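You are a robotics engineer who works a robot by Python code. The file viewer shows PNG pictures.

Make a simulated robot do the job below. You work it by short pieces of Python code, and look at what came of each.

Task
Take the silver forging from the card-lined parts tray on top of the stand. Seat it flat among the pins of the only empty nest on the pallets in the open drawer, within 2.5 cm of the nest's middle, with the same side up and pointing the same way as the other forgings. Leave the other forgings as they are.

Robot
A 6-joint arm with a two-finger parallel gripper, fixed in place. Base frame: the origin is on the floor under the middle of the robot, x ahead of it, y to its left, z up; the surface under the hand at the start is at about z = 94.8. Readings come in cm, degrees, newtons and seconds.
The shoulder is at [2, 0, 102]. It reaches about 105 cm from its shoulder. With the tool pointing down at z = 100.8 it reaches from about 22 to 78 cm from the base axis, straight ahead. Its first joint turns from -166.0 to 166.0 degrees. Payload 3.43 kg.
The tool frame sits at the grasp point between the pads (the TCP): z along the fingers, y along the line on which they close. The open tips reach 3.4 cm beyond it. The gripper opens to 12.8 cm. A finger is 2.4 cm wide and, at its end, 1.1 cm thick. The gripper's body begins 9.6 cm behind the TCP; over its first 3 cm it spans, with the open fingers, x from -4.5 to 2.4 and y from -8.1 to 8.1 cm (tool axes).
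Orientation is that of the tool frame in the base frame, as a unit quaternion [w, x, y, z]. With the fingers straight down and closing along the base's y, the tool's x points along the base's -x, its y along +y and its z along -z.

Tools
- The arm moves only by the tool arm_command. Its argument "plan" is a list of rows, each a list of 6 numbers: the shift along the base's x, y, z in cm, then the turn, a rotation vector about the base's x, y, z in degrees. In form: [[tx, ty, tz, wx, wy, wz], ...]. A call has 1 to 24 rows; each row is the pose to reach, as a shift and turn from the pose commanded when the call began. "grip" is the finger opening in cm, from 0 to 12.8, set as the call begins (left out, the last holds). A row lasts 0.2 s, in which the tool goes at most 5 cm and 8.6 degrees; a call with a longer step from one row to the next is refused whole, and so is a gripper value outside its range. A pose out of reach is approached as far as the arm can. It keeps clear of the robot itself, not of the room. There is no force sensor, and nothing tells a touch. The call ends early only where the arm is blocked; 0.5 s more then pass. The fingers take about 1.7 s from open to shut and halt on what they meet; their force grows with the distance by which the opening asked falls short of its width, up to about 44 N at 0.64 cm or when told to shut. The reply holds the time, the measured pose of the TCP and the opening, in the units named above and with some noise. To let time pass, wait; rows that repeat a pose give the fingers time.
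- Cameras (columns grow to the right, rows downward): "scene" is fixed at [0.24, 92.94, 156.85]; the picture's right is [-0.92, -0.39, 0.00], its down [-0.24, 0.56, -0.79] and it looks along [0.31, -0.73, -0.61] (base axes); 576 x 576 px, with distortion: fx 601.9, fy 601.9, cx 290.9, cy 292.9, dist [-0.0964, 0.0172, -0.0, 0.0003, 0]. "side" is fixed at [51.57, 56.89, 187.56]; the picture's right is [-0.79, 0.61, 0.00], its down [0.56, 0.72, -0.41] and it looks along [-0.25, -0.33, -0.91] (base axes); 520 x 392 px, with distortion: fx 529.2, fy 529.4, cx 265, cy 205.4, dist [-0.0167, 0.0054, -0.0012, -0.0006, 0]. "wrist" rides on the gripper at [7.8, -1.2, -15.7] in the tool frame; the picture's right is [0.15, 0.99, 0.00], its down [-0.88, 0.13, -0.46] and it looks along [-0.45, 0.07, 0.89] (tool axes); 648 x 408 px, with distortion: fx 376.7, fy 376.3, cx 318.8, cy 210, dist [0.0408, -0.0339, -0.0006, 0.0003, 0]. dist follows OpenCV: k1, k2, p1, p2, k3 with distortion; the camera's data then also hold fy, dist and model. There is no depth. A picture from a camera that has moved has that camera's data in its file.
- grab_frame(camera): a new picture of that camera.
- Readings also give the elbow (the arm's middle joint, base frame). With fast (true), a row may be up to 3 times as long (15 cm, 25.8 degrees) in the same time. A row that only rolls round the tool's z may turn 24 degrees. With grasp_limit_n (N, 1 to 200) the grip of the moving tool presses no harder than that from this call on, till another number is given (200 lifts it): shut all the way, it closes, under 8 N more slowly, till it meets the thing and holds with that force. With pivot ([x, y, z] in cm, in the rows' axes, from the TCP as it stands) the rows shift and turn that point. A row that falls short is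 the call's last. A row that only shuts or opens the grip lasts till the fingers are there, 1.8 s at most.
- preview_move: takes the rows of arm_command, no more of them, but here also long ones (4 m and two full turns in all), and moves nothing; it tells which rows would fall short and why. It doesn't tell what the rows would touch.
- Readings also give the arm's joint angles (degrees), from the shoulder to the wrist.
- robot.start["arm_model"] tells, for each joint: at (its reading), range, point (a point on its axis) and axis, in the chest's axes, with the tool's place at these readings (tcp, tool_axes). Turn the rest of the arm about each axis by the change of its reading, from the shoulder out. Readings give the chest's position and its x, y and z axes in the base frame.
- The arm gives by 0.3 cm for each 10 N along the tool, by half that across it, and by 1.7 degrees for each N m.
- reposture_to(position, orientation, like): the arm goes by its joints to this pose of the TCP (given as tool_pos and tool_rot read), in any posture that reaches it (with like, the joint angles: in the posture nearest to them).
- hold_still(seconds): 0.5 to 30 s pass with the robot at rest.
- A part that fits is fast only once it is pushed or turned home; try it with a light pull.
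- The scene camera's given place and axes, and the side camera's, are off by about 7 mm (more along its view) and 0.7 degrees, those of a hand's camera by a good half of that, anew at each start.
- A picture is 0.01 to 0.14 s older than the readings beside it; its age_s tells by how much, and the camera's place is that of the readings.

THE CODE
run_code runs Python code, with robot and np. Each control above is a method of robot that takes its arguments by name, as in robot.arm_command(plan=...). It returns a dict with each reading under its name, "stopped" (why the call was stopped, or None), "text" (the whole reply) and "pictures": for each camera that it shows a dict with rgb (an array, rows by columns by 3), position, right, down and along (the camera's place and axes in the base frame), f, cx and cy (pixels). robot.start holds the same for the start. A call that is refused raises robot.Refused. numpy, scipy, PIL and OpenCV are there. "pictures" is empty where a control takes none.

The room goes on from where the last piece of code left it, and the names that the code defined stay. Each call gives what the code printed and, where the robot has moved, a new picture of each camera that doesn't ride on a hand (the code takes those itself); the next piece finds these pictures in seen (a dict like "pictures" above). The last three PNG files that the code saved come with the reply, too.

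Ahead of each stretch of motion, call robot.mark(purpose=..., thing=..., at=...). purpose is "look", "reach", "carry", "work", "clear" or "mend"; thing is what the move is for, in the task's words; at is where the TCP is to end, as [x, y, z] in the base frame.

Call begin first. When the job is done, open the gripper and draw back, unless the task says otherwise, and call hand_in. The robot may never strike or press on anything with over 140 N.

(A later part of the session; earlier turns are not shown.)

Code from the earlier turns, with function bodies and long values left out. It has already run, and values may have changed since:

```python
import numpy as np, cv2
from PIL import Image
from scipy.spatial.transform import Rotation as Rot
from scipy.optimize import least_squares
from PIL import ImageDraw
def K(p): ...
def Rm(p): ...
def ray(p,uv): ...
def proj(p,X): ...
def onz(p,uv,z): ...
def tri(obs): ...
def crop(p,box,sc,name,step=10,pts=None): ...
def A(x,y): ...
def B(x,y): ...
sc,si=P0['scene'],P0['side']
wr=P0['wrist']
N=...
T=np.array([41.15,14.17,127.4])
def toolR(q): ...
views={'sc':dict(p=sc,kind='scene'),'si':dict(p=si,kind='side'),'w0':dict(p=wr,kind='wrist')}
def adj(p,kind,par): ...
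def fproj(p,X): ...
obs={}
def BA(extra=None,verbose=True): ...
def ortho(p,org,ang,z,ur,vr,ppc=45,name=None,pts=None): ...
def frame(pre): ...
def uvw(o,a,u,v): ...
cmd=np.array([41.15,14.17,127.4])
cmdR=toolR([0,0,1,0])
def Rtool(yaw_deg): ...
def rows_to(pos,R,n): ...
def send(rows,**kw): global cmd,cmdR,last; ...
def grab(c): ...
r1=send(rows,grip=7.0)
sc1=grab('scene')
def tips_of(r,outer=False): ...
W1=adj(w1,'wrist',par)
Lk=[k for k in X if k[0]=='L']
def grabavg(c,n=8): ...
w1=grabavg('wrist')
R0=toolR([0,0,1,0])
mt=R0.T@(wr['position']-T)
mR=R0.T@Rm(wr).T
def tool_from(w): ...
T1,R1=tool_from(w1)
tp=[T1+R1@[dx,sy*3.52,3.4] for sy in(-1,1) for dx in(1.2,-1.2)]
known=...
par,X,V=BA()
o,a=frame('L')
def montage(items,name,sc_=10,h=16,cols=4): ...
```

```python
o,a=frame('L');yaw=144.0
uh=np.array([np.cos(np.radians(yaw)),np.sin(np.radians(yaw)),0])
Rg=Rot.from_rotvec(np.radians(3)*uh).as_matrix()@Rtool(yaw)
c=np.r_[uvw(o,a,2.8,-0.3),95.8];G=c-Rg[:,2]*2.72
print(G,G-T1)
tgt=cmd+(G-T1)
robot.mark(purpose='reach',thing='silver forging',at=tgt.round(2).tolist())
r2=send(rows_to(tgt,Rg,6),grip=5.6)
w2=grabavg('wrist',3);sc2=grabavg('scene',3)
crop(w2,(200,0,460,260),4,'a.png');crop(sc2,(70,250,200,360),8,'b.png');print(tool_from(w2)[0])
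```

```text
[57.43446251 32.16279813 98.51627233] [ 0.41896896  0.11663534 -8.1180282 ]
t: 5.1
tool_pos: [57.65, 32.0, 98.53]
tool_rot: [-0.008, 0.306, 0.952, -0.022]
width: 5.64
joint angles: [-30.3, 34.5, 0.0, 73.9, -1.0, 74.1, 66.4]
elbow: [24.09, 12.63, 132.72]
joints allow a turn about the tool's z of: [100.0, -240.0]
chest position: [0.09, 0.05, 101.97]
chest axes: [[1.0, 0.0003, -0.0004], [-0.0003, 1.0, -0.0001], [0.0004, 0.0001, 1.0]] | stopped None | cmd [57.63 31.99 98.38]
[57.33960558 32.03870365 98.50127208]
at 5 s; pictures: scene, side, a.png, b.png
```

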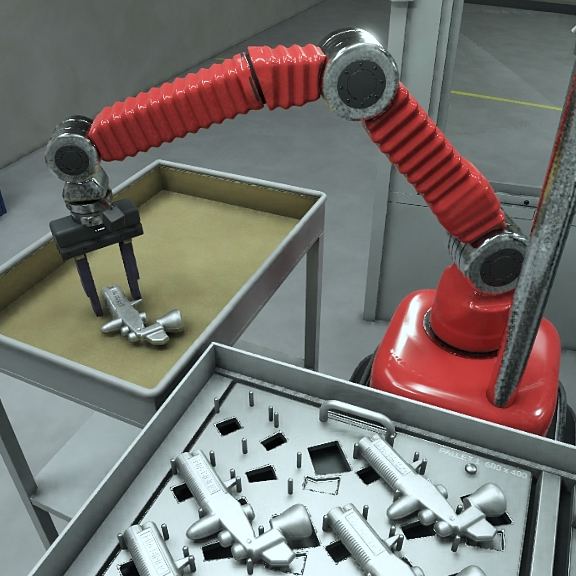

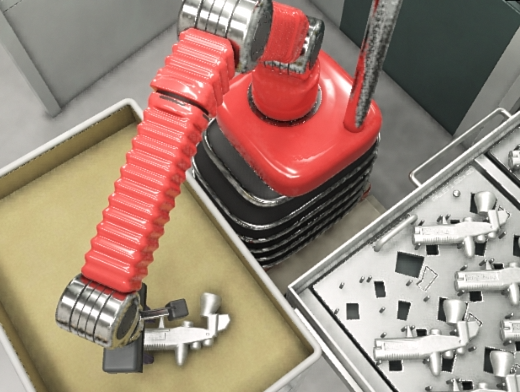

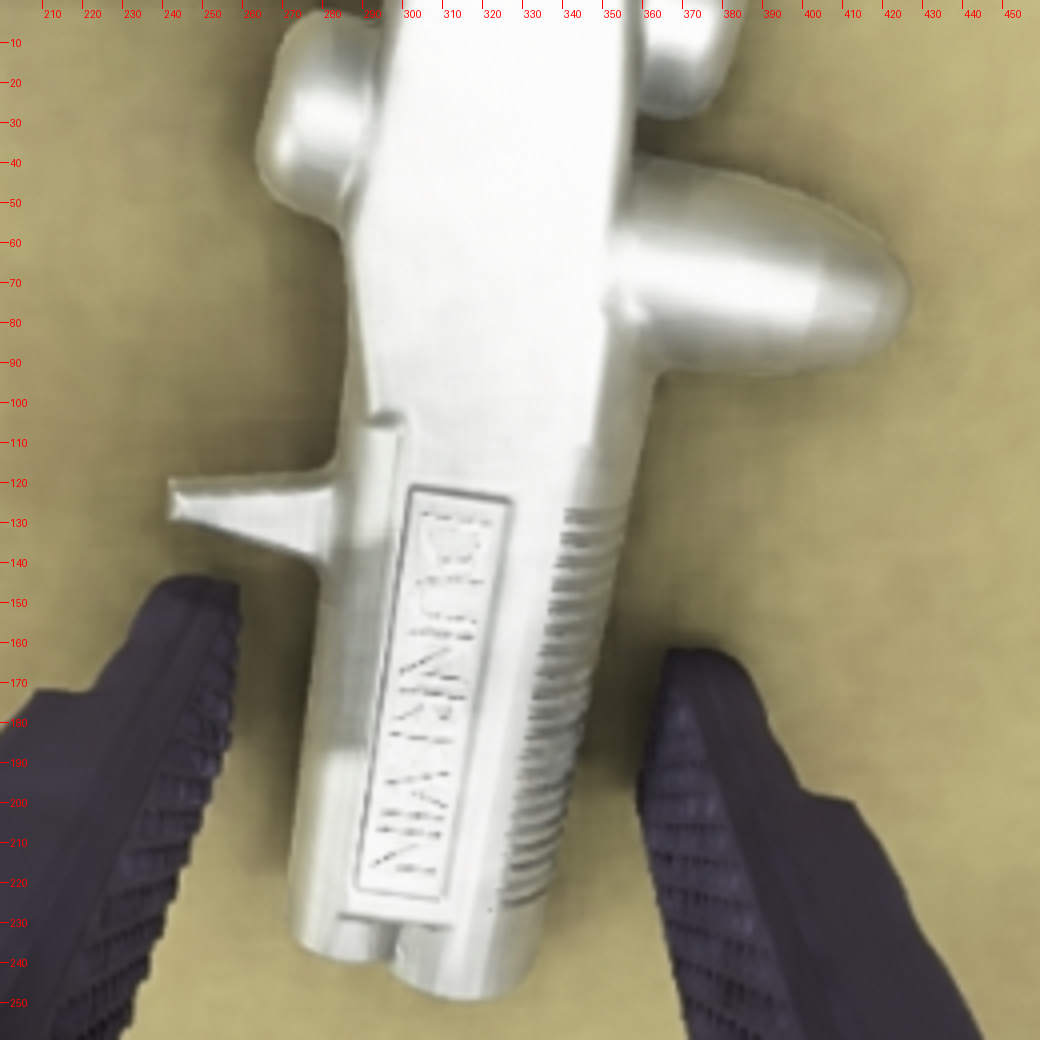

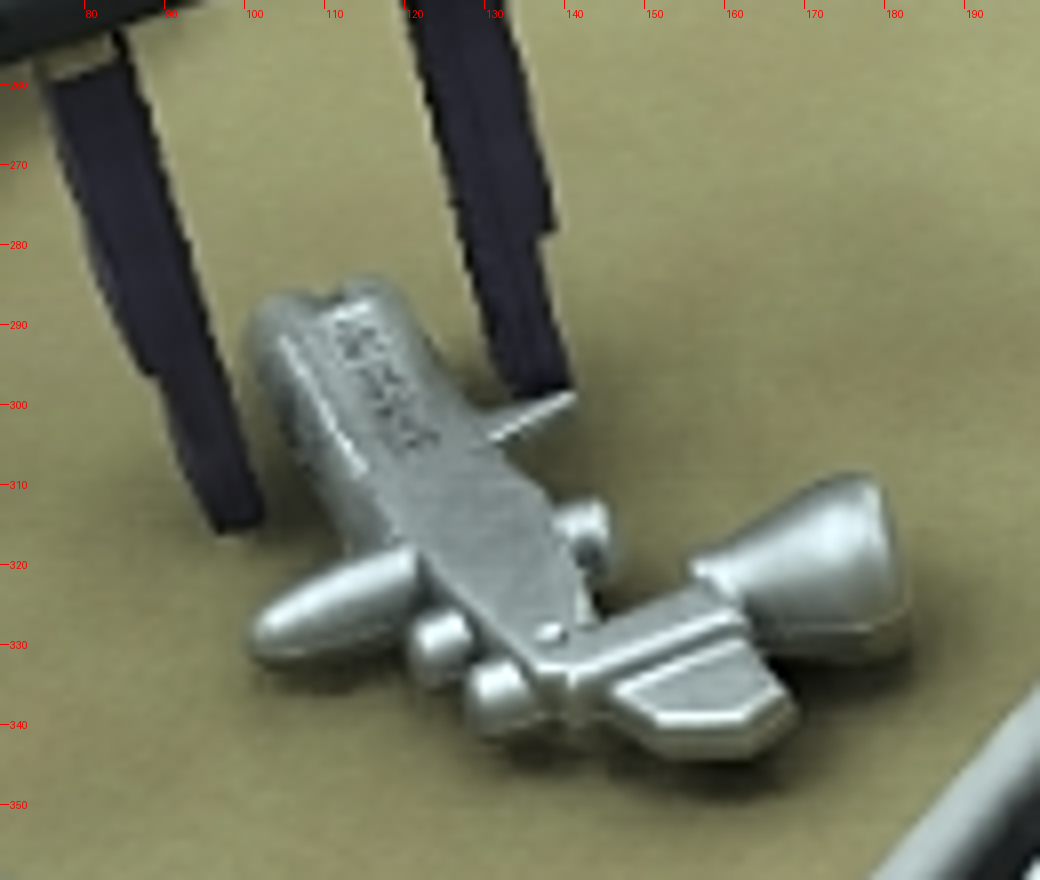

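```python
views['w2']=dict(p=w2,kind='wrist')
obs['Lspike'].append(('w2',(242,124.5),1.5));obs['Lnotch'].append(('w2',(298,229.8),1.5));obs['Lnose'].append(('w2',(427,73),2))
for k,a1,a2 in [('La',(309.7,95.7),(302.3,121)),('Lb',(327.2,97.8),(327.3,124.3)),('Lc',(314.5,173),(310.5,224.3)),('Ld',(297.7,170.7),(288.3,221.3)),('Le',(305,83.5),(295.5,104.5))]:
    obs[k]=[('w1',a1,.7),('w2',a2,.7)]
obs['La'].append(('si',(164.8,332.3),.8));obs['Lb'].append(('si',(164.8,339.3),.8))
T2,R2=tool_from(w2);tp=[T2+R2@[dx,sy*2.82,3.4] for sy in(-1,1) for dx in(1.2,-1.2)]
known+=[('sc',tp[2],(102.7,315.3),.8),('w2',tp[0],(259,145.5),1.5),('w2',tp[2],(366.5,161.5),1.5)]
par,X,V=BA(verbose=False);print(par)
for k in X:
    if k[0]=='L': print(k,X[k].round(2),(R2.T@(X[k]-T2)).round(2),[(v,(fproj(V[v],X[k])[0]-uv).round(1).tolist()) for v,uv,_ in obs[k]])
def tool_ortho(W,Tt,Rt,zt,xr,yr,ppc,name=None,pts=None):
    # image: right = tool x, up = -tool y
    u=np.arange(xr[0],xr[1],1/ppc);v=np.arange(yr[1],yr[0],-1/ppc);U,Vv=np.meshgrid(u,v)
    Pw=Tt+np.stack([U,-Vv,np.full_like(U,zt)],-1)@Rt.T
    uv=fproj(W,Pw.reshape(-1,3)).reshape(U.shape+(2,)).astype(np.float32)
    im=Image.fromarray(cv2.remap(W['rgb'],uv[...,0],uv[...,1],cv2.INTER_CUBIC));d=ImageDraw.Draw(im)
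    for a in range(int(np.ceil(xr[0])),int(xr[1])+1):
        for b in range(int(np.ceil(yr[0])),int(yr[1])+1):
            x=(a-xr[0])*ppc;y=(yr[1]-b)*ppc;d.line([(x-2,y),(x+2,y)],fill=(0,90,255));d.line([(x,y-2),(x,y+2)],fill=(0,90,255))
        d.text(((a-xr[0])*ppc,0),str(a),fill=(255,0,0))
    for b in range(int(np.ceil(yr[0])),int(yr[1])+1): d.text((0,(yr[1]-b)*ppc-5),str(b),fill=(255,0,0))
    if name: im.save(name)
    return im
tool_ortho(V['w2'],T2,R2,2.7,(-5,8),(-6,5),80,'a.png');
```

```text
{'scene': array([ 0.04845267, -0.05694432, -1.62624482, -0.51058509, -0.49585107,
        0.36313006]), 'side': array([ 0.15315026, -0.19492653,  0.07855697,  0.189614  ,  0.02414431,
        0.65659289]), 'wrist': array([ 0.30550035,  0.13579071,  0.01646294, -0.14479081, -0.19798968,
        0.26366473])}
Ldimple [48.67 37.57 96.84] [10.26 -0.51  1.7 ] [('sc', [0.5, 0.5]), ('si', [-0.6, -0.2]), ('w0', [0.4, 0.4])]
Lspike [53.25 30.28 95.96] [ 2.28 -3.69  2.73] [('sc', [0.5, 0.3]), ('si', [0.3, 0.4]), ('w0', [0.6, 0.2]), ('w1', [-1.4, 0.3]), ('w2', [1.0, 0.5])]
Lnotch [59.48 30.04 96.35] [-2.91 -0.26  2.16] [('sc', [0.7, 1.3]), ('si', [-0.1, 0.3]), ('w0', [0.8, 0.8]), ('w1', [-1.4, 0.5]), ('w2', [0.1, 0.1])]
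Lt1 [43.88 36.9  96.5 ] [13.76 -3.83  2.2 ] [('sc', [-0.0, -0.0]), ('si', [-0.0, -0.0]), ('w0', [0.0, -0.0])]
Lt2 [44.23 37.88 96.37] [14.05 -2.82  2.28] [('sc', [-0.3, -0.1]), ('si', [-0.3, 0.1]), ('w0', [0.1, -0.5])]
Lt3 [45.7  38.46 96.26] [13.2  -1.5   2.33] [('sc', [0.2, 0.1]), ('si', [-0.8, 0.1]), ('w0', [0.3, -0.2])]
Lt0 [45.26 36.01 96.66] [12.12 -3.75  2.03] [('sc', [0.3, -0.1]), ('si', [0.4, 0.2]), ('w0', [-0.1, 0.3])]
Lnose [55.11 39.13 95.62] [5.95 4.58 2.67] [('sc', [-0.3, -0.2]), ('si', [1.3, 0.4]), ('w1', [-0.9, -0.2]), ('w2', [-0.2, 1.1])]
La [54.21 33.23 97.1 ] [ 3.23 -0.8   1.45] [('w1', [-0.6, -0.6]), ('w2', [0.4, 0.4]), ('si', [0.1, -0.1])]
Lb [54.87 34.18 97.  ] [3.25 0.36 1.48] [('w1', [-0.6, -0.4]), ('w2', [0.4, 0.3]), ('si', [-0.0, -0.1])]
Lc [59.21 31.04 96.97] [-2.1   0.36  1.51] [('w1', [-0.8, -0.3]), ('w2', [0.5, 0.2])]
Ld [58.52 30.07 97.  ] [-2.11 -0.83  1.54] [('w1', [-0.3, -0.2]), ('w2', [0.2, 0.1])]
Le [53.39 33.35 97.39] [ 3.97 -1.2   1.18] [('w1', [-0.3, -0.6]), ('w2', [0.2, 0.4])]
at 5 s; pictures: a.png
```

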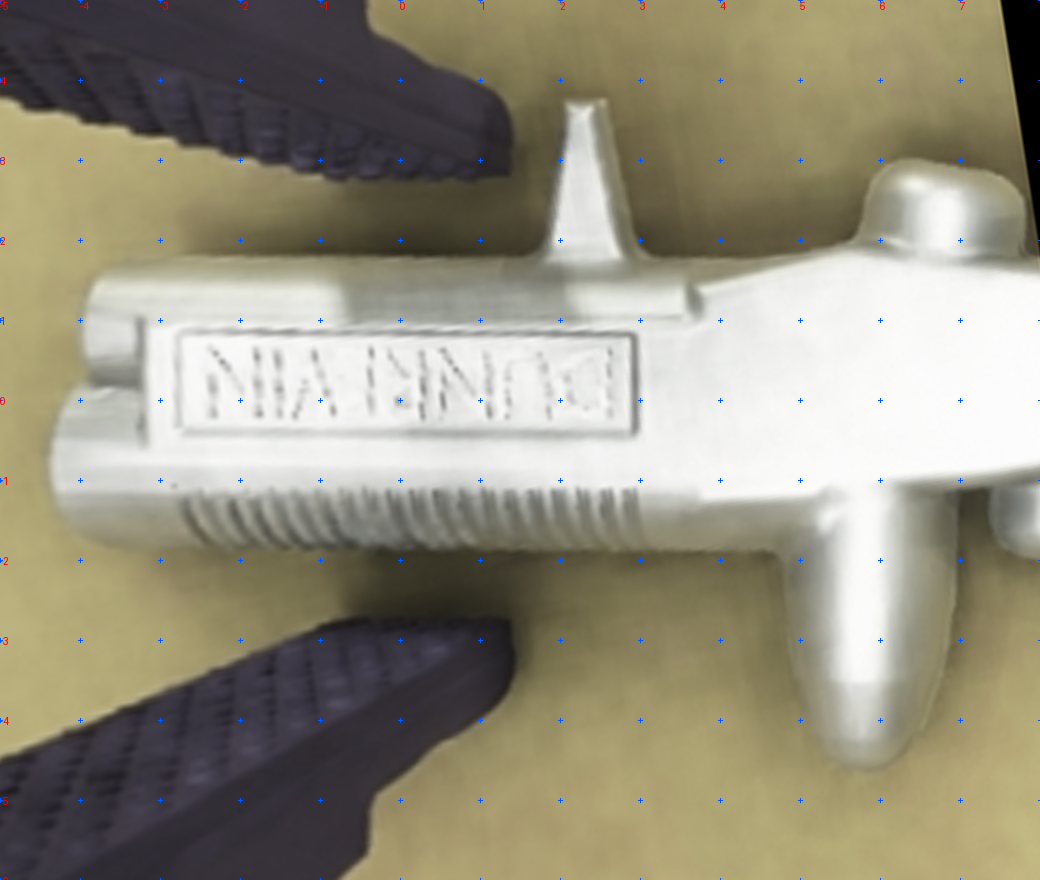

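```python
r3=send([[0]*6],grip=0)
w3=grabavg('wrist',3)
robot.mark(purpose='carry',thing='silver forging',at=[25.4,48.3,101.3])
r4=send(rows_to(cmd+[0,0,3.5],cmdR,4))
w4=grabavg('wrist',3);sc4=grabavg('scene',3)
i3=crop(w3,(220,0,440,260),3,'a.png');i4=crop(w4,(220,0,440,260),3,'a.png')
M=Image.new('RGB',(1320,780));M.paste(i3,(0,0));M.paste(i4,(660,0));M.save('a.png')
crop(sc4,(70,240,200,360),8,'b.png');
```

```text
t: 6.3
tool_pos: [57.58, 32.06, 98.57]
tool_rot: [-0.006, 0.308, 0.951, -0.025]
width: 3.52
joint angles: [-30.4, 34.6, 0.0, 73.7, -1.3, 74.3, 66.7]
elbow: [24.21, 12.84, 132.79]
joints allow a turn about the tool's z of: [100.0, -240.0]
chest position: [0.09, 0.06, 101.97]
chest axes: [[1.0, 0.0002, -0.0004], [-0.0002, 1.0, -0.0001], [0.0004, 0.0001, 1.0]] | stopped None | cmd [57.63 31.99 98.38]
t: 7.4
tool_pos: [57.82, 32.03, 102.12]
tool_rot: [-0.006, 0.308, 0.951, -0.025]
width: 3.52
joint angles: [-30.4, 33.7, 0.0, 70.1, -1.4, 78.8, 66.6]
elbow: [24.02, 12.96, 133.01]
joints allow a turn about the tool's z of: [100.0, -230.0]
chest position: [0.1, 0.06, 101.97]
chest axes: [[1.0, 0.0002, -0.0005], [-0.0002, 1.0, -0.0001], [0.0005, 0.0001, 1.0]] | stopped None | cmd [ 57.63  31.99 101.88]
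at 7 s; pictures: scene, side, a.png, b.png
```

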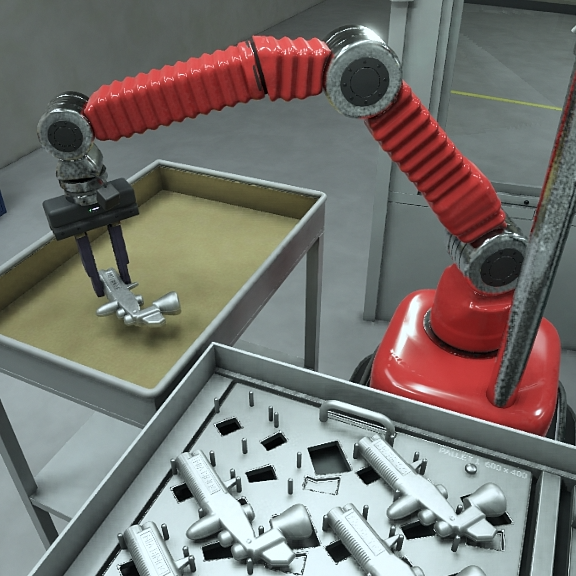

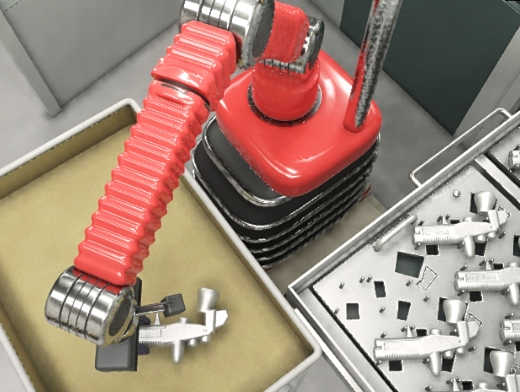

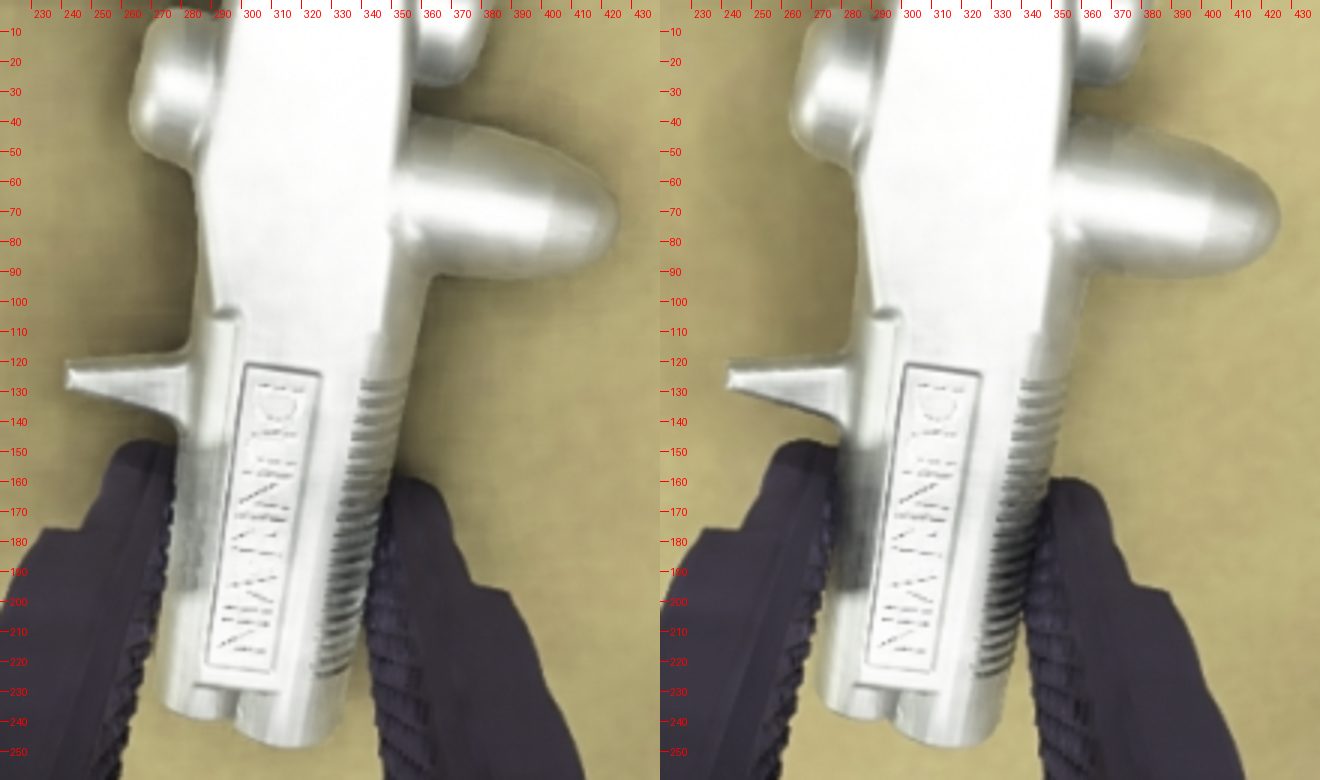

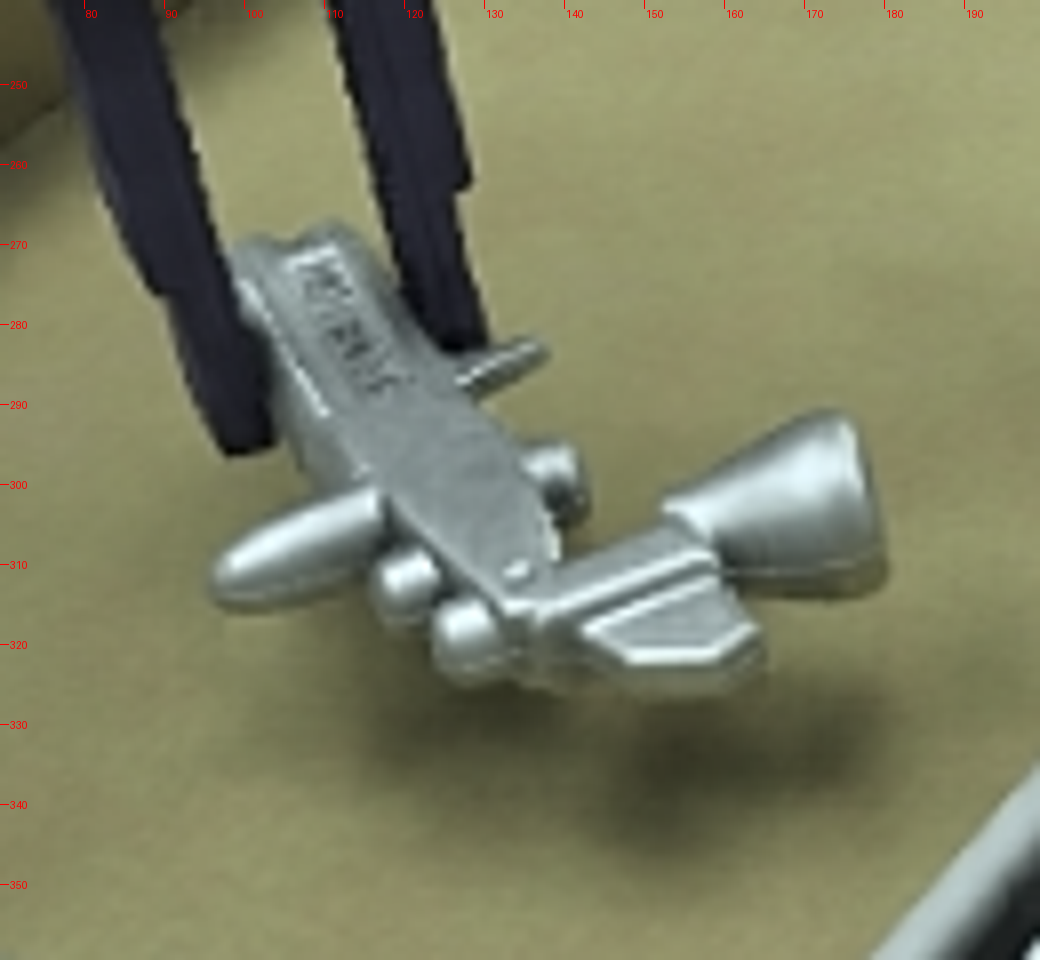

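```python
print('drawer rim',tri([(V['sc'],(213,343)),(V['si'],(289,287))]),'tray rim',tri([(V['sc'],(151,391)),(V['si'],(318,351))]))
Ft={k[1:]:R2.T@(X[k]-T2) for k in X if k[0]=='L'}
ks=['dimple','t0','t1','t2','t3','spike','nose','notch']
off=np.mean([X['p%d'%i]-X['n%d'%i] for i in range(1,8)],0);print(off)
a_=np.array([Ft[k] for k in ks]);b_=np.array([X['N'+k]+off for k in ks])
Rr,_=Rot.align_vectors(b_-b_.mean(0),a_-a_.mean(0));Rn=Rr.as_matrix();Tn=b_.mean(0)-Rn@a_.mean(0)
print(Tn,Rn.round(3),np.degrees(np.arctan2(Rn[1,0],Rn[0,0])));print((a_@Rn.T+Tn-b_).round(2))
for i in range(1,8): print(i,X['p%d'%i].round(2),(Rn.T@(X['p%d'%i]-Tn)).round(2))
for a,b in [((270,273),(277,559)),((313,331),(282,657)),((414,290),(358,656)),((429,513),(593,542)),((443,564),(583,652)),((586,547),(637,662)),((889,353),(586,247)),((739,392),(570,370)),((780,525),(713,411)),((960,505),(747,282))]:
    print(tri([(V['sc'],A(*a)),(V['si'],B(*b))]))
```

```text
drawer rim (array([ 33.5078594 ,  40.54305743, 101.74880107]), [0.05319874088899661, 0.05319874088898973]) tray rim (array([ 36.35305868,  51.61073464, 101.63903091]), [0.08087017515099365, 0.0808701751510009])
[ 9.45490482e-04 -1.06634956e+01 -4.27116571e-03]
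[ 25.06369389  48.35121202 101.75411974] [[-0.816  0.577  0.016]
 [ 0.577  0.816 -0.025]
 [-0.027 -0.011 -1.   ]] 144.74166598369212
[[-0.    0.11  0.17]
 [-0.01 -0.13  0.07]
 [ 0.16 -0.07 -0.05]
 [ 0.23  0.09 -0.06]
 [ 0.06 -0.03 -0.09]
 [-0.26 -0.22 -0.01]
 [-0.2   0.18 -0.01]
 [ 0.03  0.07 -0.03]]
1 [29.08 48.04 99.83] [-3.4   2.08  1.99]
2 [25.49 45.18 99.83] [-2.13 -2.32  2.01]
3 [22.02 46.52 99.85] [ 1.48 -3.24  1.9 ]
4 [20.96 47.18 99.85] [ 2.73 -3.3   1.87]
5 [22.79 52.55 99.85] [4.33 2.14 1.76]
6 [15.88 51.88 99.86] [ 9.58 -2.4   1.66]
7 [15.45 55.67 99.84] [12.12  0.44  1.58]
(array([27.61527602, 49.00760553, 97.62779664]), [1.4589694587121855, 1.45896945871219])
(array([27.62301747, 49.86364278, 95.06441482]), [0.08519145485745493, 0.08519145485744861])
(array([25.54556956, 50.43599983, 97.49565904]), [1.3586755243030644, 1.358675524303074])
(array([20.29449922, 54.2422063 , 98.05202433]), [1.5892014952319375, 1.5892014952319204])
(array([20.90080185, 55.27463932, 95.74335613]), [0.15490686521915326, 0.1549068652191582])
(array([18.76519427, 55.27825347, 96.38364329]), [1.539747779056839, 1.539747779056848])
(array([12.87166641, 46.23392296, 97.32571269]), [0.028555121446824535, 0.02855512144682639])
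(array([15.89911453, 48.80353719, 97.27737326]), [0.016238683496835233, 0.016238683496843587])
(array([13.46958537, 52.28942668, 97.49149809]), [0.007758171927548427, 0.007758171927547391])
(array([ 9.74401081, 49.95974158, 97.30480552]), [0.047103411919362376, 0.04710341191936072])
at 7 s; pictures: none, as the robot has not moved
```

```python
def Rpose(yaw,pitch=0,roll=0):
    uh=np.array([np.cos(np.radians(yaw)),np.sin(np.radians(yaw)),0]);vh=np.array([-uh[1],uh[0],0])
    return Rot.from_rotvec(np.radians(roll)*uh+np.radians(pitch)*vh).as_matrix()@Rtool(yaw)
Rh=Rpose(144.7,1.2,0);print(Rh.round(3))
H=np.array([25.3,48.35,105.2])
ctrl=np.array([cmd,cmd+[0,0,11],[42,40,112],H+[0,0,9],H])
from math import comb
tt=np.linspace(0,1,400);C=sum(comb(4,i)*((1-tt)**(4-i)*tt**i)[:,None]*ctrl[i] for i in range(5))
sl=np.r_[0,np.cumsum(np.linalg.norm(np.diff(C,axis=0),axis=1))]
n=19;sm=(1-np.cos(np.pi*np.arange(1,n+1)/n))/2
path=np.array([[np.interp(k*sl[-1],sl,C[:,j]) for j in range(3)] for k in sm])
w=np.degrees(Rot.from_matrix(Rh@cmdR.T).as_rotvec())
rows=[np.r_[p-cmd,w*k].tolist() for p,k in zip(path,sm)]
print(path.round(1))
print(robot.preview_move(plan=rows)['text'])
# clearance over the rims (x 33..37.5): part spans TCP x-14.5..+4.5, 4.3 below TCP
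m=[(p[2]-4.3-102.4) for p in C if p[0]-14.5<37.5 and p[0]+4.5>33];print('min clearance',min(m))
if min(m)>1.5:
    robot.mark(purpose='carry',thing='silver forging',at=[25.3,48.35,101.2])
    r5=send(rows)
    w5=grabavg('wrist',3);sc5=grabavg('scene',3);si5=grabavg('side',3)
    Image.fromarray(w5['rgb']).resize((1296,816),Image.LANCZOS).save('a.png')
    crop(sc5,(160,320,380,540),5,'b.png')
```

```text
[[-0.816  0.578  0.017]
 [ 0.578  0.816 -0.012]
 [-0.021 -0.    -1.   ]]
[[ 57.6  32.  102.2]
 [ 57.6  32.  103.1]
 [ 57.2  32.2 104.5]
 [ 56.4  32.6 106.2]
 [ 54.8  33.4 107.9]
 [ 52.6  34.6 109.3]
 [ 49.9  35.9 110.3]
 [ 47.   37.4 111.1]
 [ 43.8  39.  111.5]
 [ 40.6  40.7 111.8]
 [ 37.4  42.3 111.8]
 [ 34.3  43.8 111.6]
 [ 31.5  45.2 111.1]
 [ 29.1  46.5 110.3]
 [ 27.1  47.4 109.1]
 [ 25.9  48.  107.7]
 [ 25.4  48.3 106.4]
 [ 25.3  48.3 105.5]
 [ 25.3  48.4 105.2]]
every row is in reach
min clearance 2.898520958599633
t: 11.6
tool_pos: [25.41, 48.45, 105.29]
tool_rot: [0.007, 0.305, 0.952, -0.004]
width: 3.52
joint angles: [-64.7, 15.4, 0.0, 92.7, -1.0, 72.2, 100.6]
elbow: [8.08, 13.23, 139.19]
joints allow a turn about the tool's z of: [70.0, -270.0]
chest position: [0.07, 0.06, 101.97]
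chest axes: [[1.0, 0.0001, -0.0002], [-0.0001, 1.0, -0.0001], [0.0002, 0.0001, 1.0]] | stopped None | cmd [ 25.3   48.35 105.2 ]
at 12 s; pictures: scene, side, a.png, b.png
```

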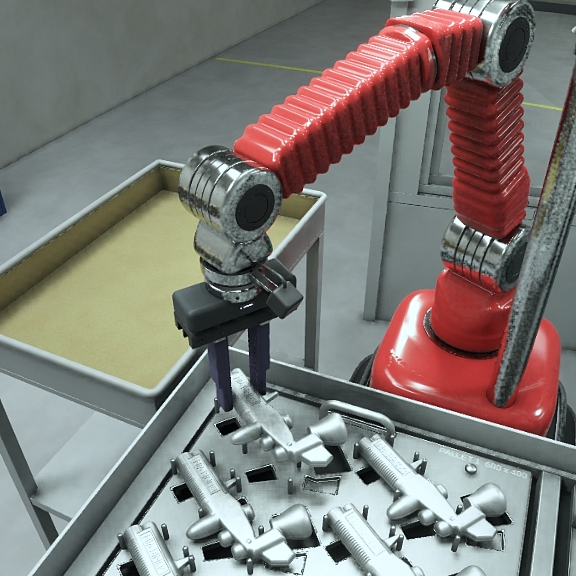

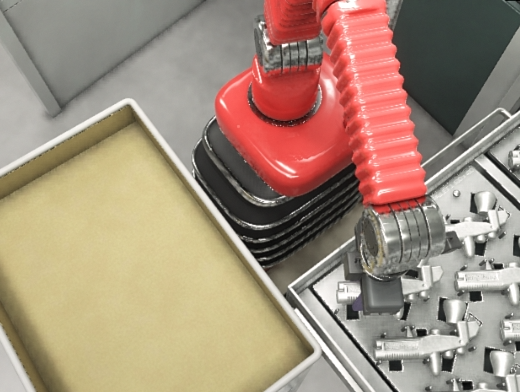

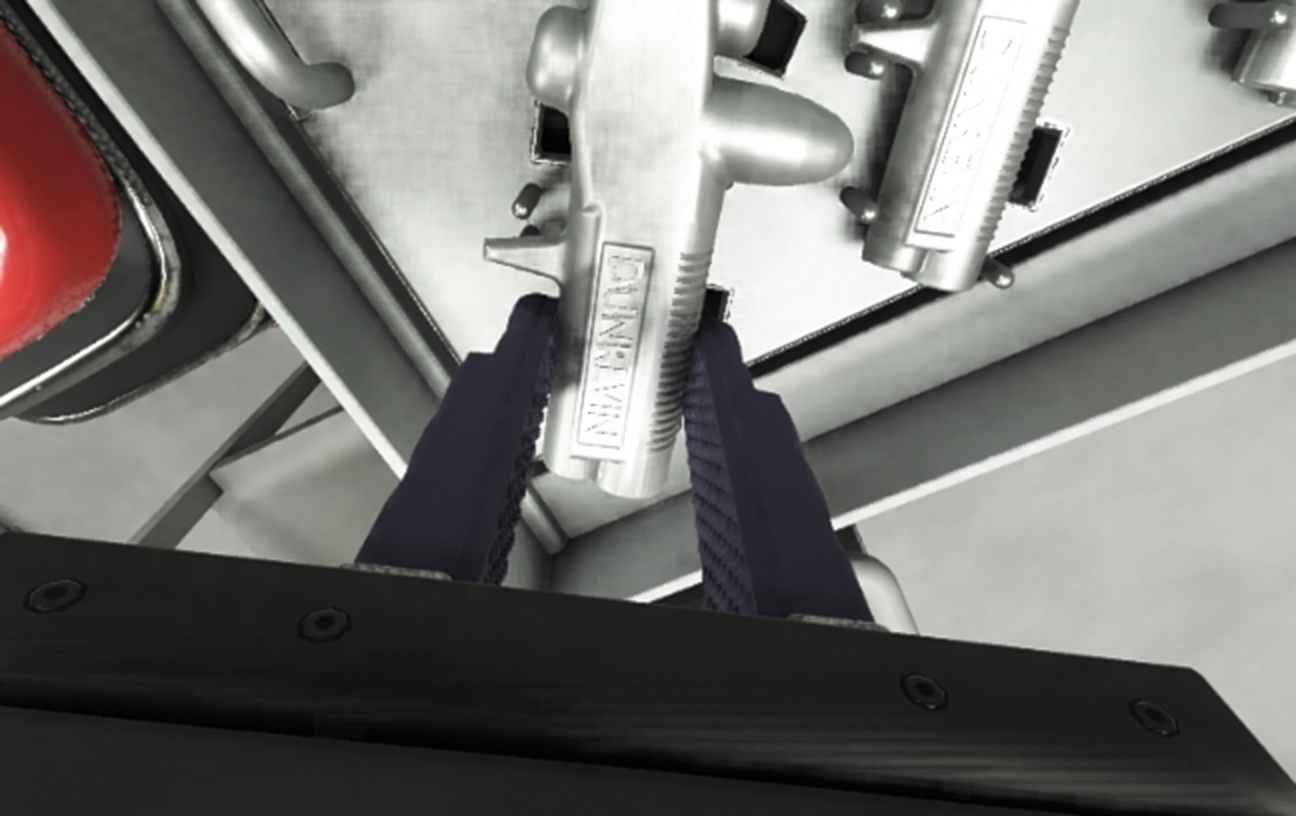

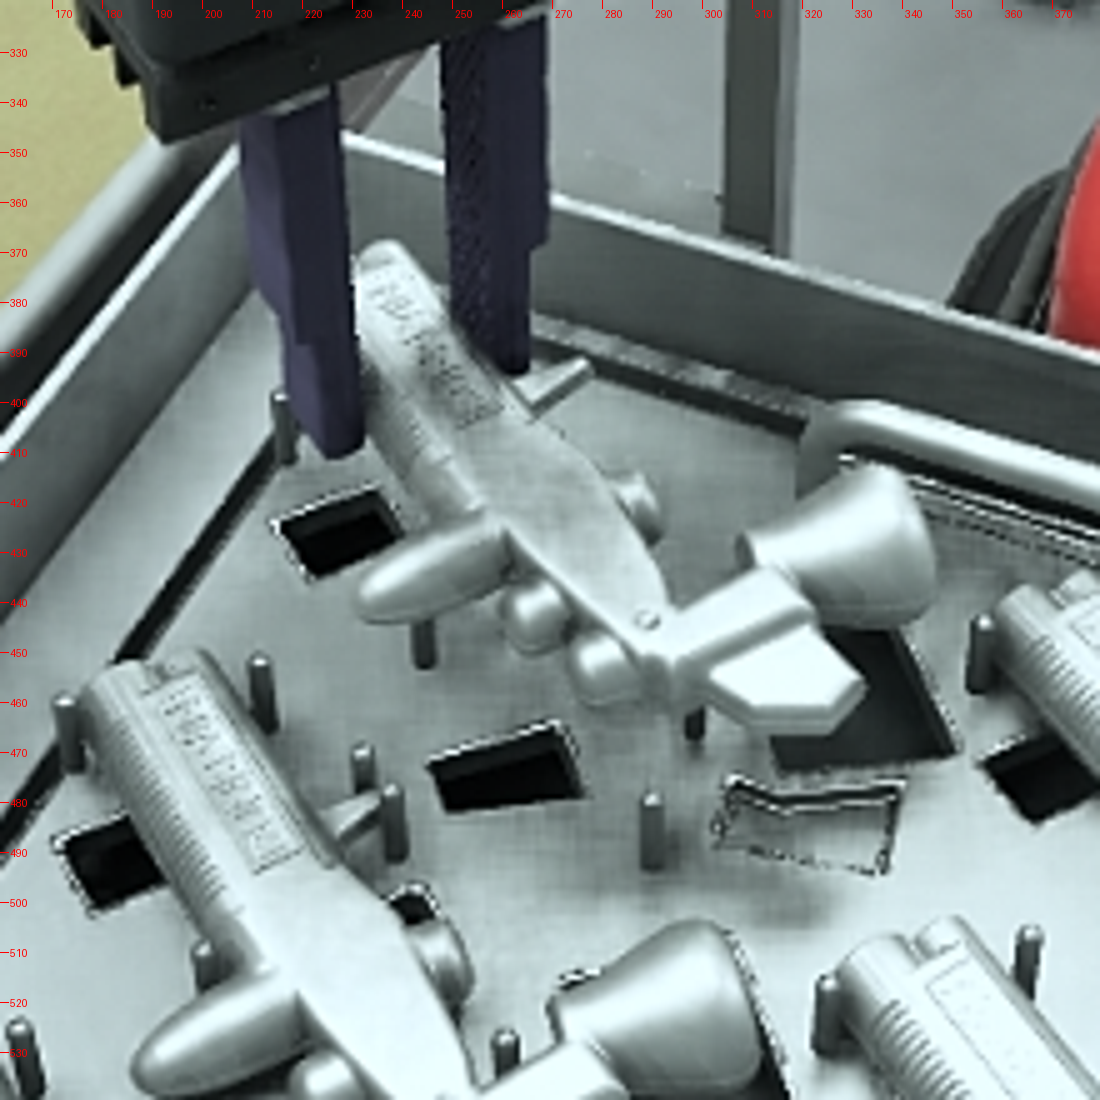

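```python
T5,R5=tool_from(w5);W5=adj(w5,'wrist',par);print(T5,R5.round(3))
pins=[k for k in X if k[0] in'pn']
crop(w5,(410,0,540,160),7,'a.png',pts=fproj(W5,[X[k] for k in pins]))
crop(w5,(230,40,380,250),5,'b.png',pts=fproj(W5,[X[k] for k in pins]))
crop(si5,(325,245,455,330),9,'c.png',pts=fproj(V['si'],[T5+R5@Ft[k] for k in Ft]));
```

```text
[ 25.21803023  48.3841326  105.35743345] [[-0.813  0.582  0.013]
 [ 0.582  0.813 -0.013]
 [-0.018 -0.003 -1.   ]]
at 12 s; pictures: a.png, b.png, c.png
```

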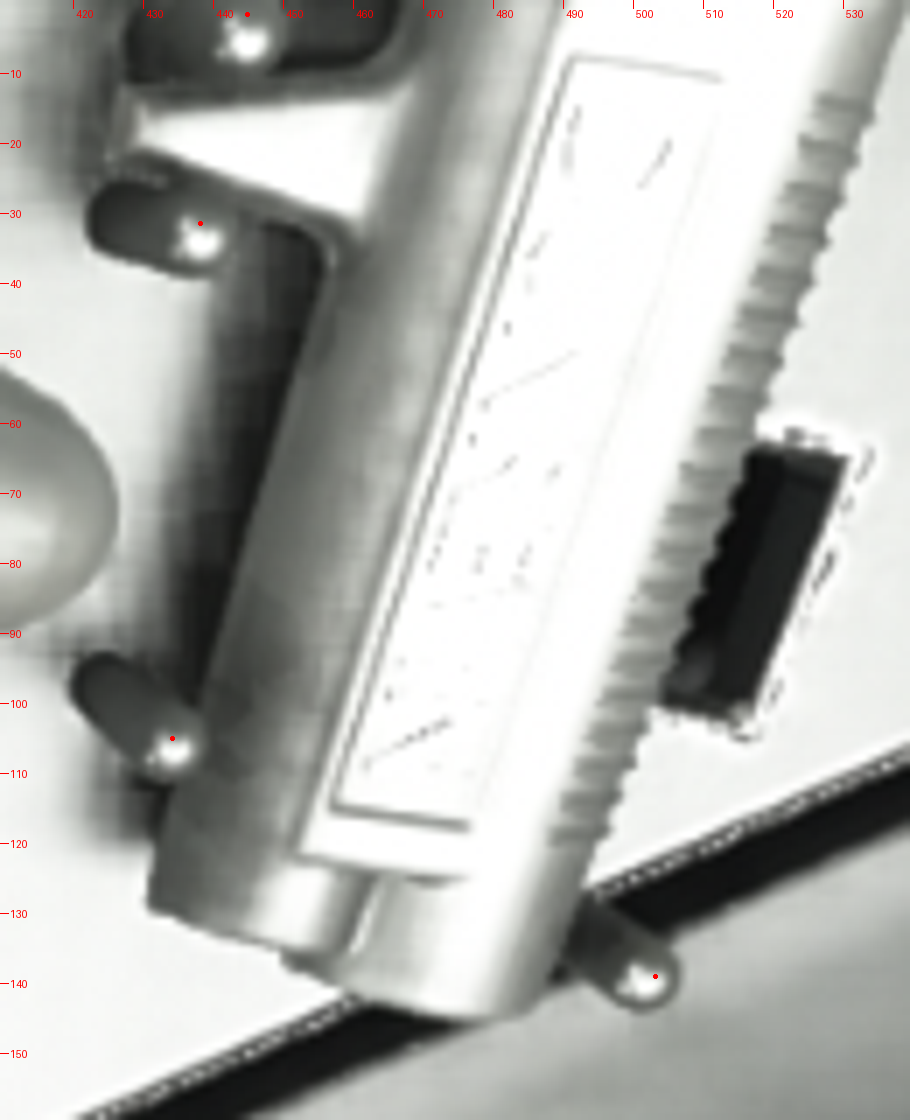

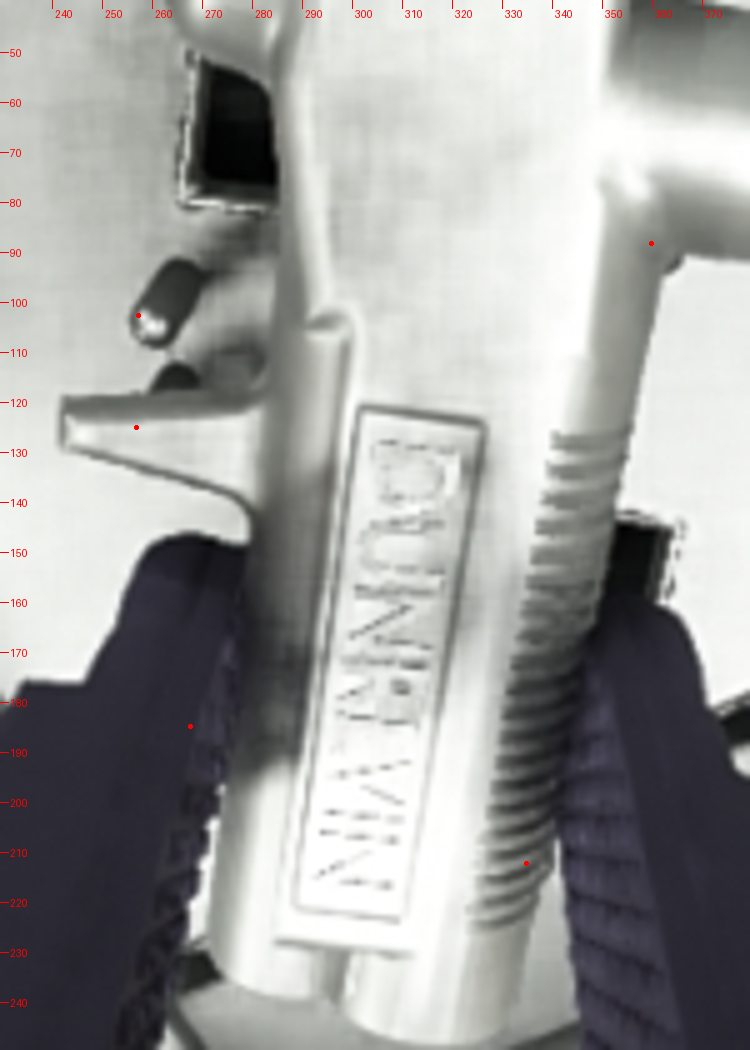

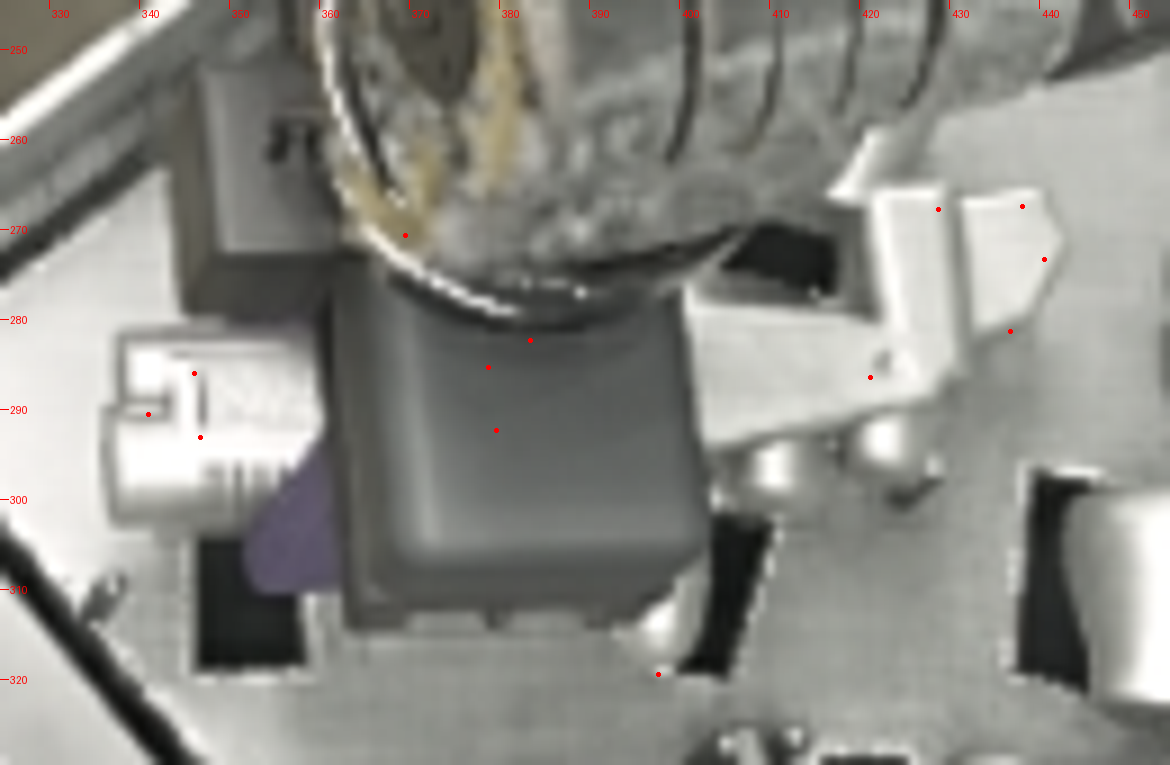

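```python
def C_(x0,y0,s_): return lambda x,y:(x0+x/s_-.5,y0+y/s_-.5)
hs,hi,hw,nw,ns=C_(160,320,5),C_(325,245,9),C_(230,40,5),C_(410,0,7),C_(165,440,8)
views['w5']=dict(p=w5,kind='wrist')
FO=[] # (instance, feature, view, uv, sigma)
for k in obs:
    if k[0]=='L':
        for v,uv,sg in obs[k]: FO.append(('L',k[1:],v,uv,sg))
for k,uv in dict(dimple=(647,620),spike=(590,367),t1=(863,686),t2=(829,720),t3=(755,720),t0=(810,630),nose=(355,605),a=(502,410),b=(463,427)).items(): FO.append(('H',k,'sc',hs(*uv),.6 if k not in('nose','spike') else 1.2))
for k,uv in dict(dimple=(884,361),notch=(168,410),t0=(964,199),t1=(1040,192),t2=(1062,240),t3=(1030,318),d=(202,374),c=(203,425)).items(): FO.append(('H',k,'si',hi(*uv),.6))
for k,uv in dict(a=(361,407),b=(486,424),c=(400,921),d=(294,908),e=(325,320),spike=(62,423),notch=(338,946),nose=(984,165)).items(): FO.append(('H',k,'w5',hw(*uv),.7 if len(k)==1 else 1.5))
for k,uv in dict(a=(572,57),b=(722,78),c=(470,828),d=(333,806),notch=(375,870),spike=(120,130)).items(): FO.append(('N',k,'w5',nw(*uv),.7 if len(k)==1 else 2))
for k,uv in dict(a=(447,395),b=(365,438),dimple=(670,808),t0=(950,815),t1=(1040,915),t2=(985,965),t3=(850,965)).items(): FO.append(('N',k,'sc',ns(*uv),.6))
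FO.append(('N','nose','sc',A(135,820),1.2))
for k,(a_,b_) in N.items(): FO.append(('N',k,'si',B(*b_),.7 if k not in('nose','spike') else 1.2))
PO=[(k,v,uv,sg) for k in obs if k[0] in 'pn' for v,uv,sg in obs[k]]
PO+=[('n4','w5',nw(248,42),1),('n3','w5',nw(200,240),1),('n2','w5',nw(174,750),1),('n1','w5',nw(645,978),1),('p4','w5',hw(151,326),1)]
fk=list(Ft);wv=[v for v in views if v[0]=='w']
poses0={'L':(T2,R2),'H':(T5,R5),'N':(Tn-off,Rn)}
def BA2():
    pk=['p%d'%i for i in range(1,8)];wv=[v for v in views if v[0]=='w'];ins=list(poses0)
    def unpack(x):
        i=18;par={'scene':x[:6],'side':x[6:12],'wrist':x[12:18]}
        dv=x[i:i+6*len(wv)].reshape(-1,6);i+=6*len(wv)
        dp=x[i:i+6*len(ins)].reshape(-1,6);i+=6*len(ins)
        F=dict(zip(fk,x[i:i+3*len(fk)].reshape(-1,3)));i+=3*len(fk)
        Pp=x[i:i+14].reshape(-1,2);z=x[i+14];of=x[i+15:i+17]
        Pn={}
        for j in range(7): Pn['p%d'%(j+1)]=np.r_[Pp[j],z];Pn['n%d'%(j+1)]=np.r_[Pp[j]-of,z]
        Vv={}
        for v,d in views.items():
            q=adj(d['p'],d['kind'],par)
            if v in wv: q=adj(q,'x',{'x':dv[wv.index(v)]})
            Vv[v]=q
        ps={k:(poses0[k][0]+dp[j,:3],Rot.from_rotvec(np.radians(dp[j,3:])).as_matrix()@poses0[k][1]) for j,k in enumerate(ins)}
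        return par,dv,dp,F,Pn,np.r_[of,0],Vv,ps
    def res(x):
        par,dv,dp,F,Pn,of,Vv,ps=unpack(x)
        r=[par['scene']/[.5,.5,.9,.5,.5,.5],par['side']/[.5,.5,.9,.5,.5,.5],par['wrist']/[.3,.3,.4,.35,.35,.35],(dv/[.08,.08,.08,.1,.1,.1]).ravel(),dp[1]/.001]
        for I,k,v,uv,sg in FO: r.append((fproj(Vv[v],ps[I][0]+ps[I][1]@F[k])[0]-uv)/sg)
        for k,v,uv,sg in PO: r.append((fproj(Vv[v],Pn[k])[0]-uv)/sg)
        for v,Xk,uv,sg in known: r.append((fproj(Vv[v],Xk)[0]-uv)/(sg*1.3))
        return np.concatenate(r)
    x0=np.r_[par['scene'],par['side'],par['wrist'],np.zeros(6*len(wv)+6*len(ins)),np.ravel([Ft[k] for k in fk]),np.ravel([X[k][:2] for k in pk]),99.85,off[:2]]
    o=least_squares(res,x0,loss='soft_l1',f_scale=1.5);print('cost',o.cost,len(o.fun))
    return unpack(o.x)
par2,dv,dp,F,Pn,of,V2,ps=BA2()
print({k:v.round(2) for k,v in par2.items()},dv.round(2),of)
for I,k,v,uv,sg in FO:
    e=fproj(V2[v],ps[I][0]+ps[I][1]@F[k])[0]-uv
    if np.abs(e).max()>1: print(I,k,v,e.round(1))
for k,v,uv,sg in PO:
    e=fproj(V2[v],Pn[k])[0]-uv
    if np.abs(e).max()>.6: print(k,v,e.round(1))
for I in ps:
    Tt,Rt=ps[I];print(I,Tt.round(2),'yaw',np.degrees(np.arctan2(Rt[1,0],Rt[0,0])).round(2),'zrow',np.degrees(Rt[2,:2]).round(2))
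Tg,Rg_=ps['N'][0]+of,ps['N'][1]
print('goal',Tg.round(2),'delta',(Tg-ps['H'][0]).round(2))
for i in range(1,8): print(i,Pn['p%d'%i].round(2),(Rg_.T@(Pn['p%d'%i]-Tg)).round(2))
print({k:v.round(2).tolist() for k,v in F.items()})
```

```text
cost 46.23889071574226 330
{'scene': array([ 0.06,  0.31, -1.18, -0.74, -0.4 ,  0.23]), 'side': array([ 0.28, -0.15,  0.47,  0.24,  0.07,  0.57]), 'wrist': array([ 0.13,  0.11, -0.05, -0.04, -0.63,  0.12])} [[ 0.   -0.01  0.01  0.   -0.04  0.01]
 [-0.04 -0.02  0.01 -0.01  0.04  0.02]
 [ 0.05  0.01  0.04  0.   -0.02 -0.01]
 [ 0.    0.02 -0.07 -0.   -0.01 -0.01]] [ 7.76642724e-03 -1.06099108e+01  0.00000000e+00]
L t2 w0 [-0.2 -1.1]
L nose w2 [-0.2  1.1]
H t3 sc [ 0.1 -1. ]
H notch w5 [1.1 0.7]
N spike w5 [ 0.  -1.4]
N nose sc [1.  1.3]
N t3 si [-0.4  1.6]
L [57.46 32.1  98.4 ] yaw 143.81 zrow [ 0.52 -4.07]
H [ 25.22  48.38 105.36] yaw 144.43 zrow [-1.05 -0.2 ]
N [ 25.44  58.8  101.19] yaw 144.77 zrow [ 0.54 -0.65]
goal [ 25.45  48.19 101.19] delta [ 0.23 -0.19 -4.17]
1 [29.15 48.09 99.89] [-3.09  2.07  1.25]
2 [25.58 45.24 99.89] [-1.82 -2.32  1.31]
3 [22.16 46.56 99.89] [ 1.73 -3.21  1.35]
4 [21.1  47.25 99.89] [ 3.   -3.26  1.36]
5 [22.94 52.55 99.89] [4.56 2.12 1.32]
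6 [16.03 51.9  99.89] [ 9.82 -2.39  1.42]
7 [15.56 55.71 99.89] [12.4   0.45  1.41]
{'dimple': [10.42, -0.58, 1.46], 'spike': [2.41, -3.72, 2.39], 'notch': [-2.65, -0.29, 1.69], 't1': [14.01, -3.93, 2.01], 't2': [14.26, -2.95, 2.07], 't3': [13.39, -1.55, 2.08], 't0': [12.32, -3.73, 1.79], 'nose': [6.03, 4.48, 2.36], 'a': [3.24, -0.9, 1.49], 'b': [3.26, 0.27, 1.54], 'c': [-2.09, 0.28, 1.44], 'd': [-2.08, -0.88, 1.44], 'e': [3.94, -1.31, 1.55]}
at 12 s; pictures: none, as the robot has not moved
```

```python
dR=Rpose(144.75,-0.3,0.3)@ps['H'][1].T
Rc=dR@cmdR
d=Tg-ps['H'][0]
w=np.degrees(Rot.from_matrix(dR).as_rotvec());print(w)
rows=[np.r_[d[0]*k,d[1]*k,z,w*k].tolist() for k,z in[(.4,-.3),(.85,-.9),(1,-1.6),(1,-2.1),(1,-2.3)]]
r6=send(rows)
w6=grabavg('wrist',3);sc6=grabavg('scene',3);si6=grabavg('side',3)
T6,R6=tool_from(w6);print(T6,Tg,np.degrees(np.arctan2(R6[1,0],R6[0,0])),np.degrees(R6[2,:2]))
W6=adj(w6,'wrist',par2)
crop(w6,(220,20,440,260),4,'a.png',pts=fproj(W6,list(Pn.values())))
crop(sc6,(195,350,365,510),6,'b.png')
crop(si6,(325,245,455,330),9,'c.png');
```

```text
[0.69643528 1.15602567 0.31580695]
t: 13.0
tool_pos: [25.65, 48.12, 103.07]
tool_rot: [0.0, 0.301, 0.954, -0.001]
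width: 3.52
joint angles: [-63.8, 15.9, 0.0, 95.4, 0.1, 68.7, 98.8]
elbow: [8.58, 13.42, 139.42]
joints allow a turn about the tool's z of: [70.0, -270.0]
chest position: [0.07, 0.06, 101.97]
chest axes: [[1.0, 0.0001, -0.0002], [-0.0001, 1.0, -0.0001], [0.0002, 0.0001, 1.0]] | stopped None | cmd [ 25.53  48.16 102.9 ]
[ 25.33823669  48.21682064 102.94915586] [ 25.45082307  48.18997272 101.18874412] 144.88413350368697 [ 0.07382417 -0.05998231]
at 13 s; pictures: scene, side, a.png, b.png, c.png
```

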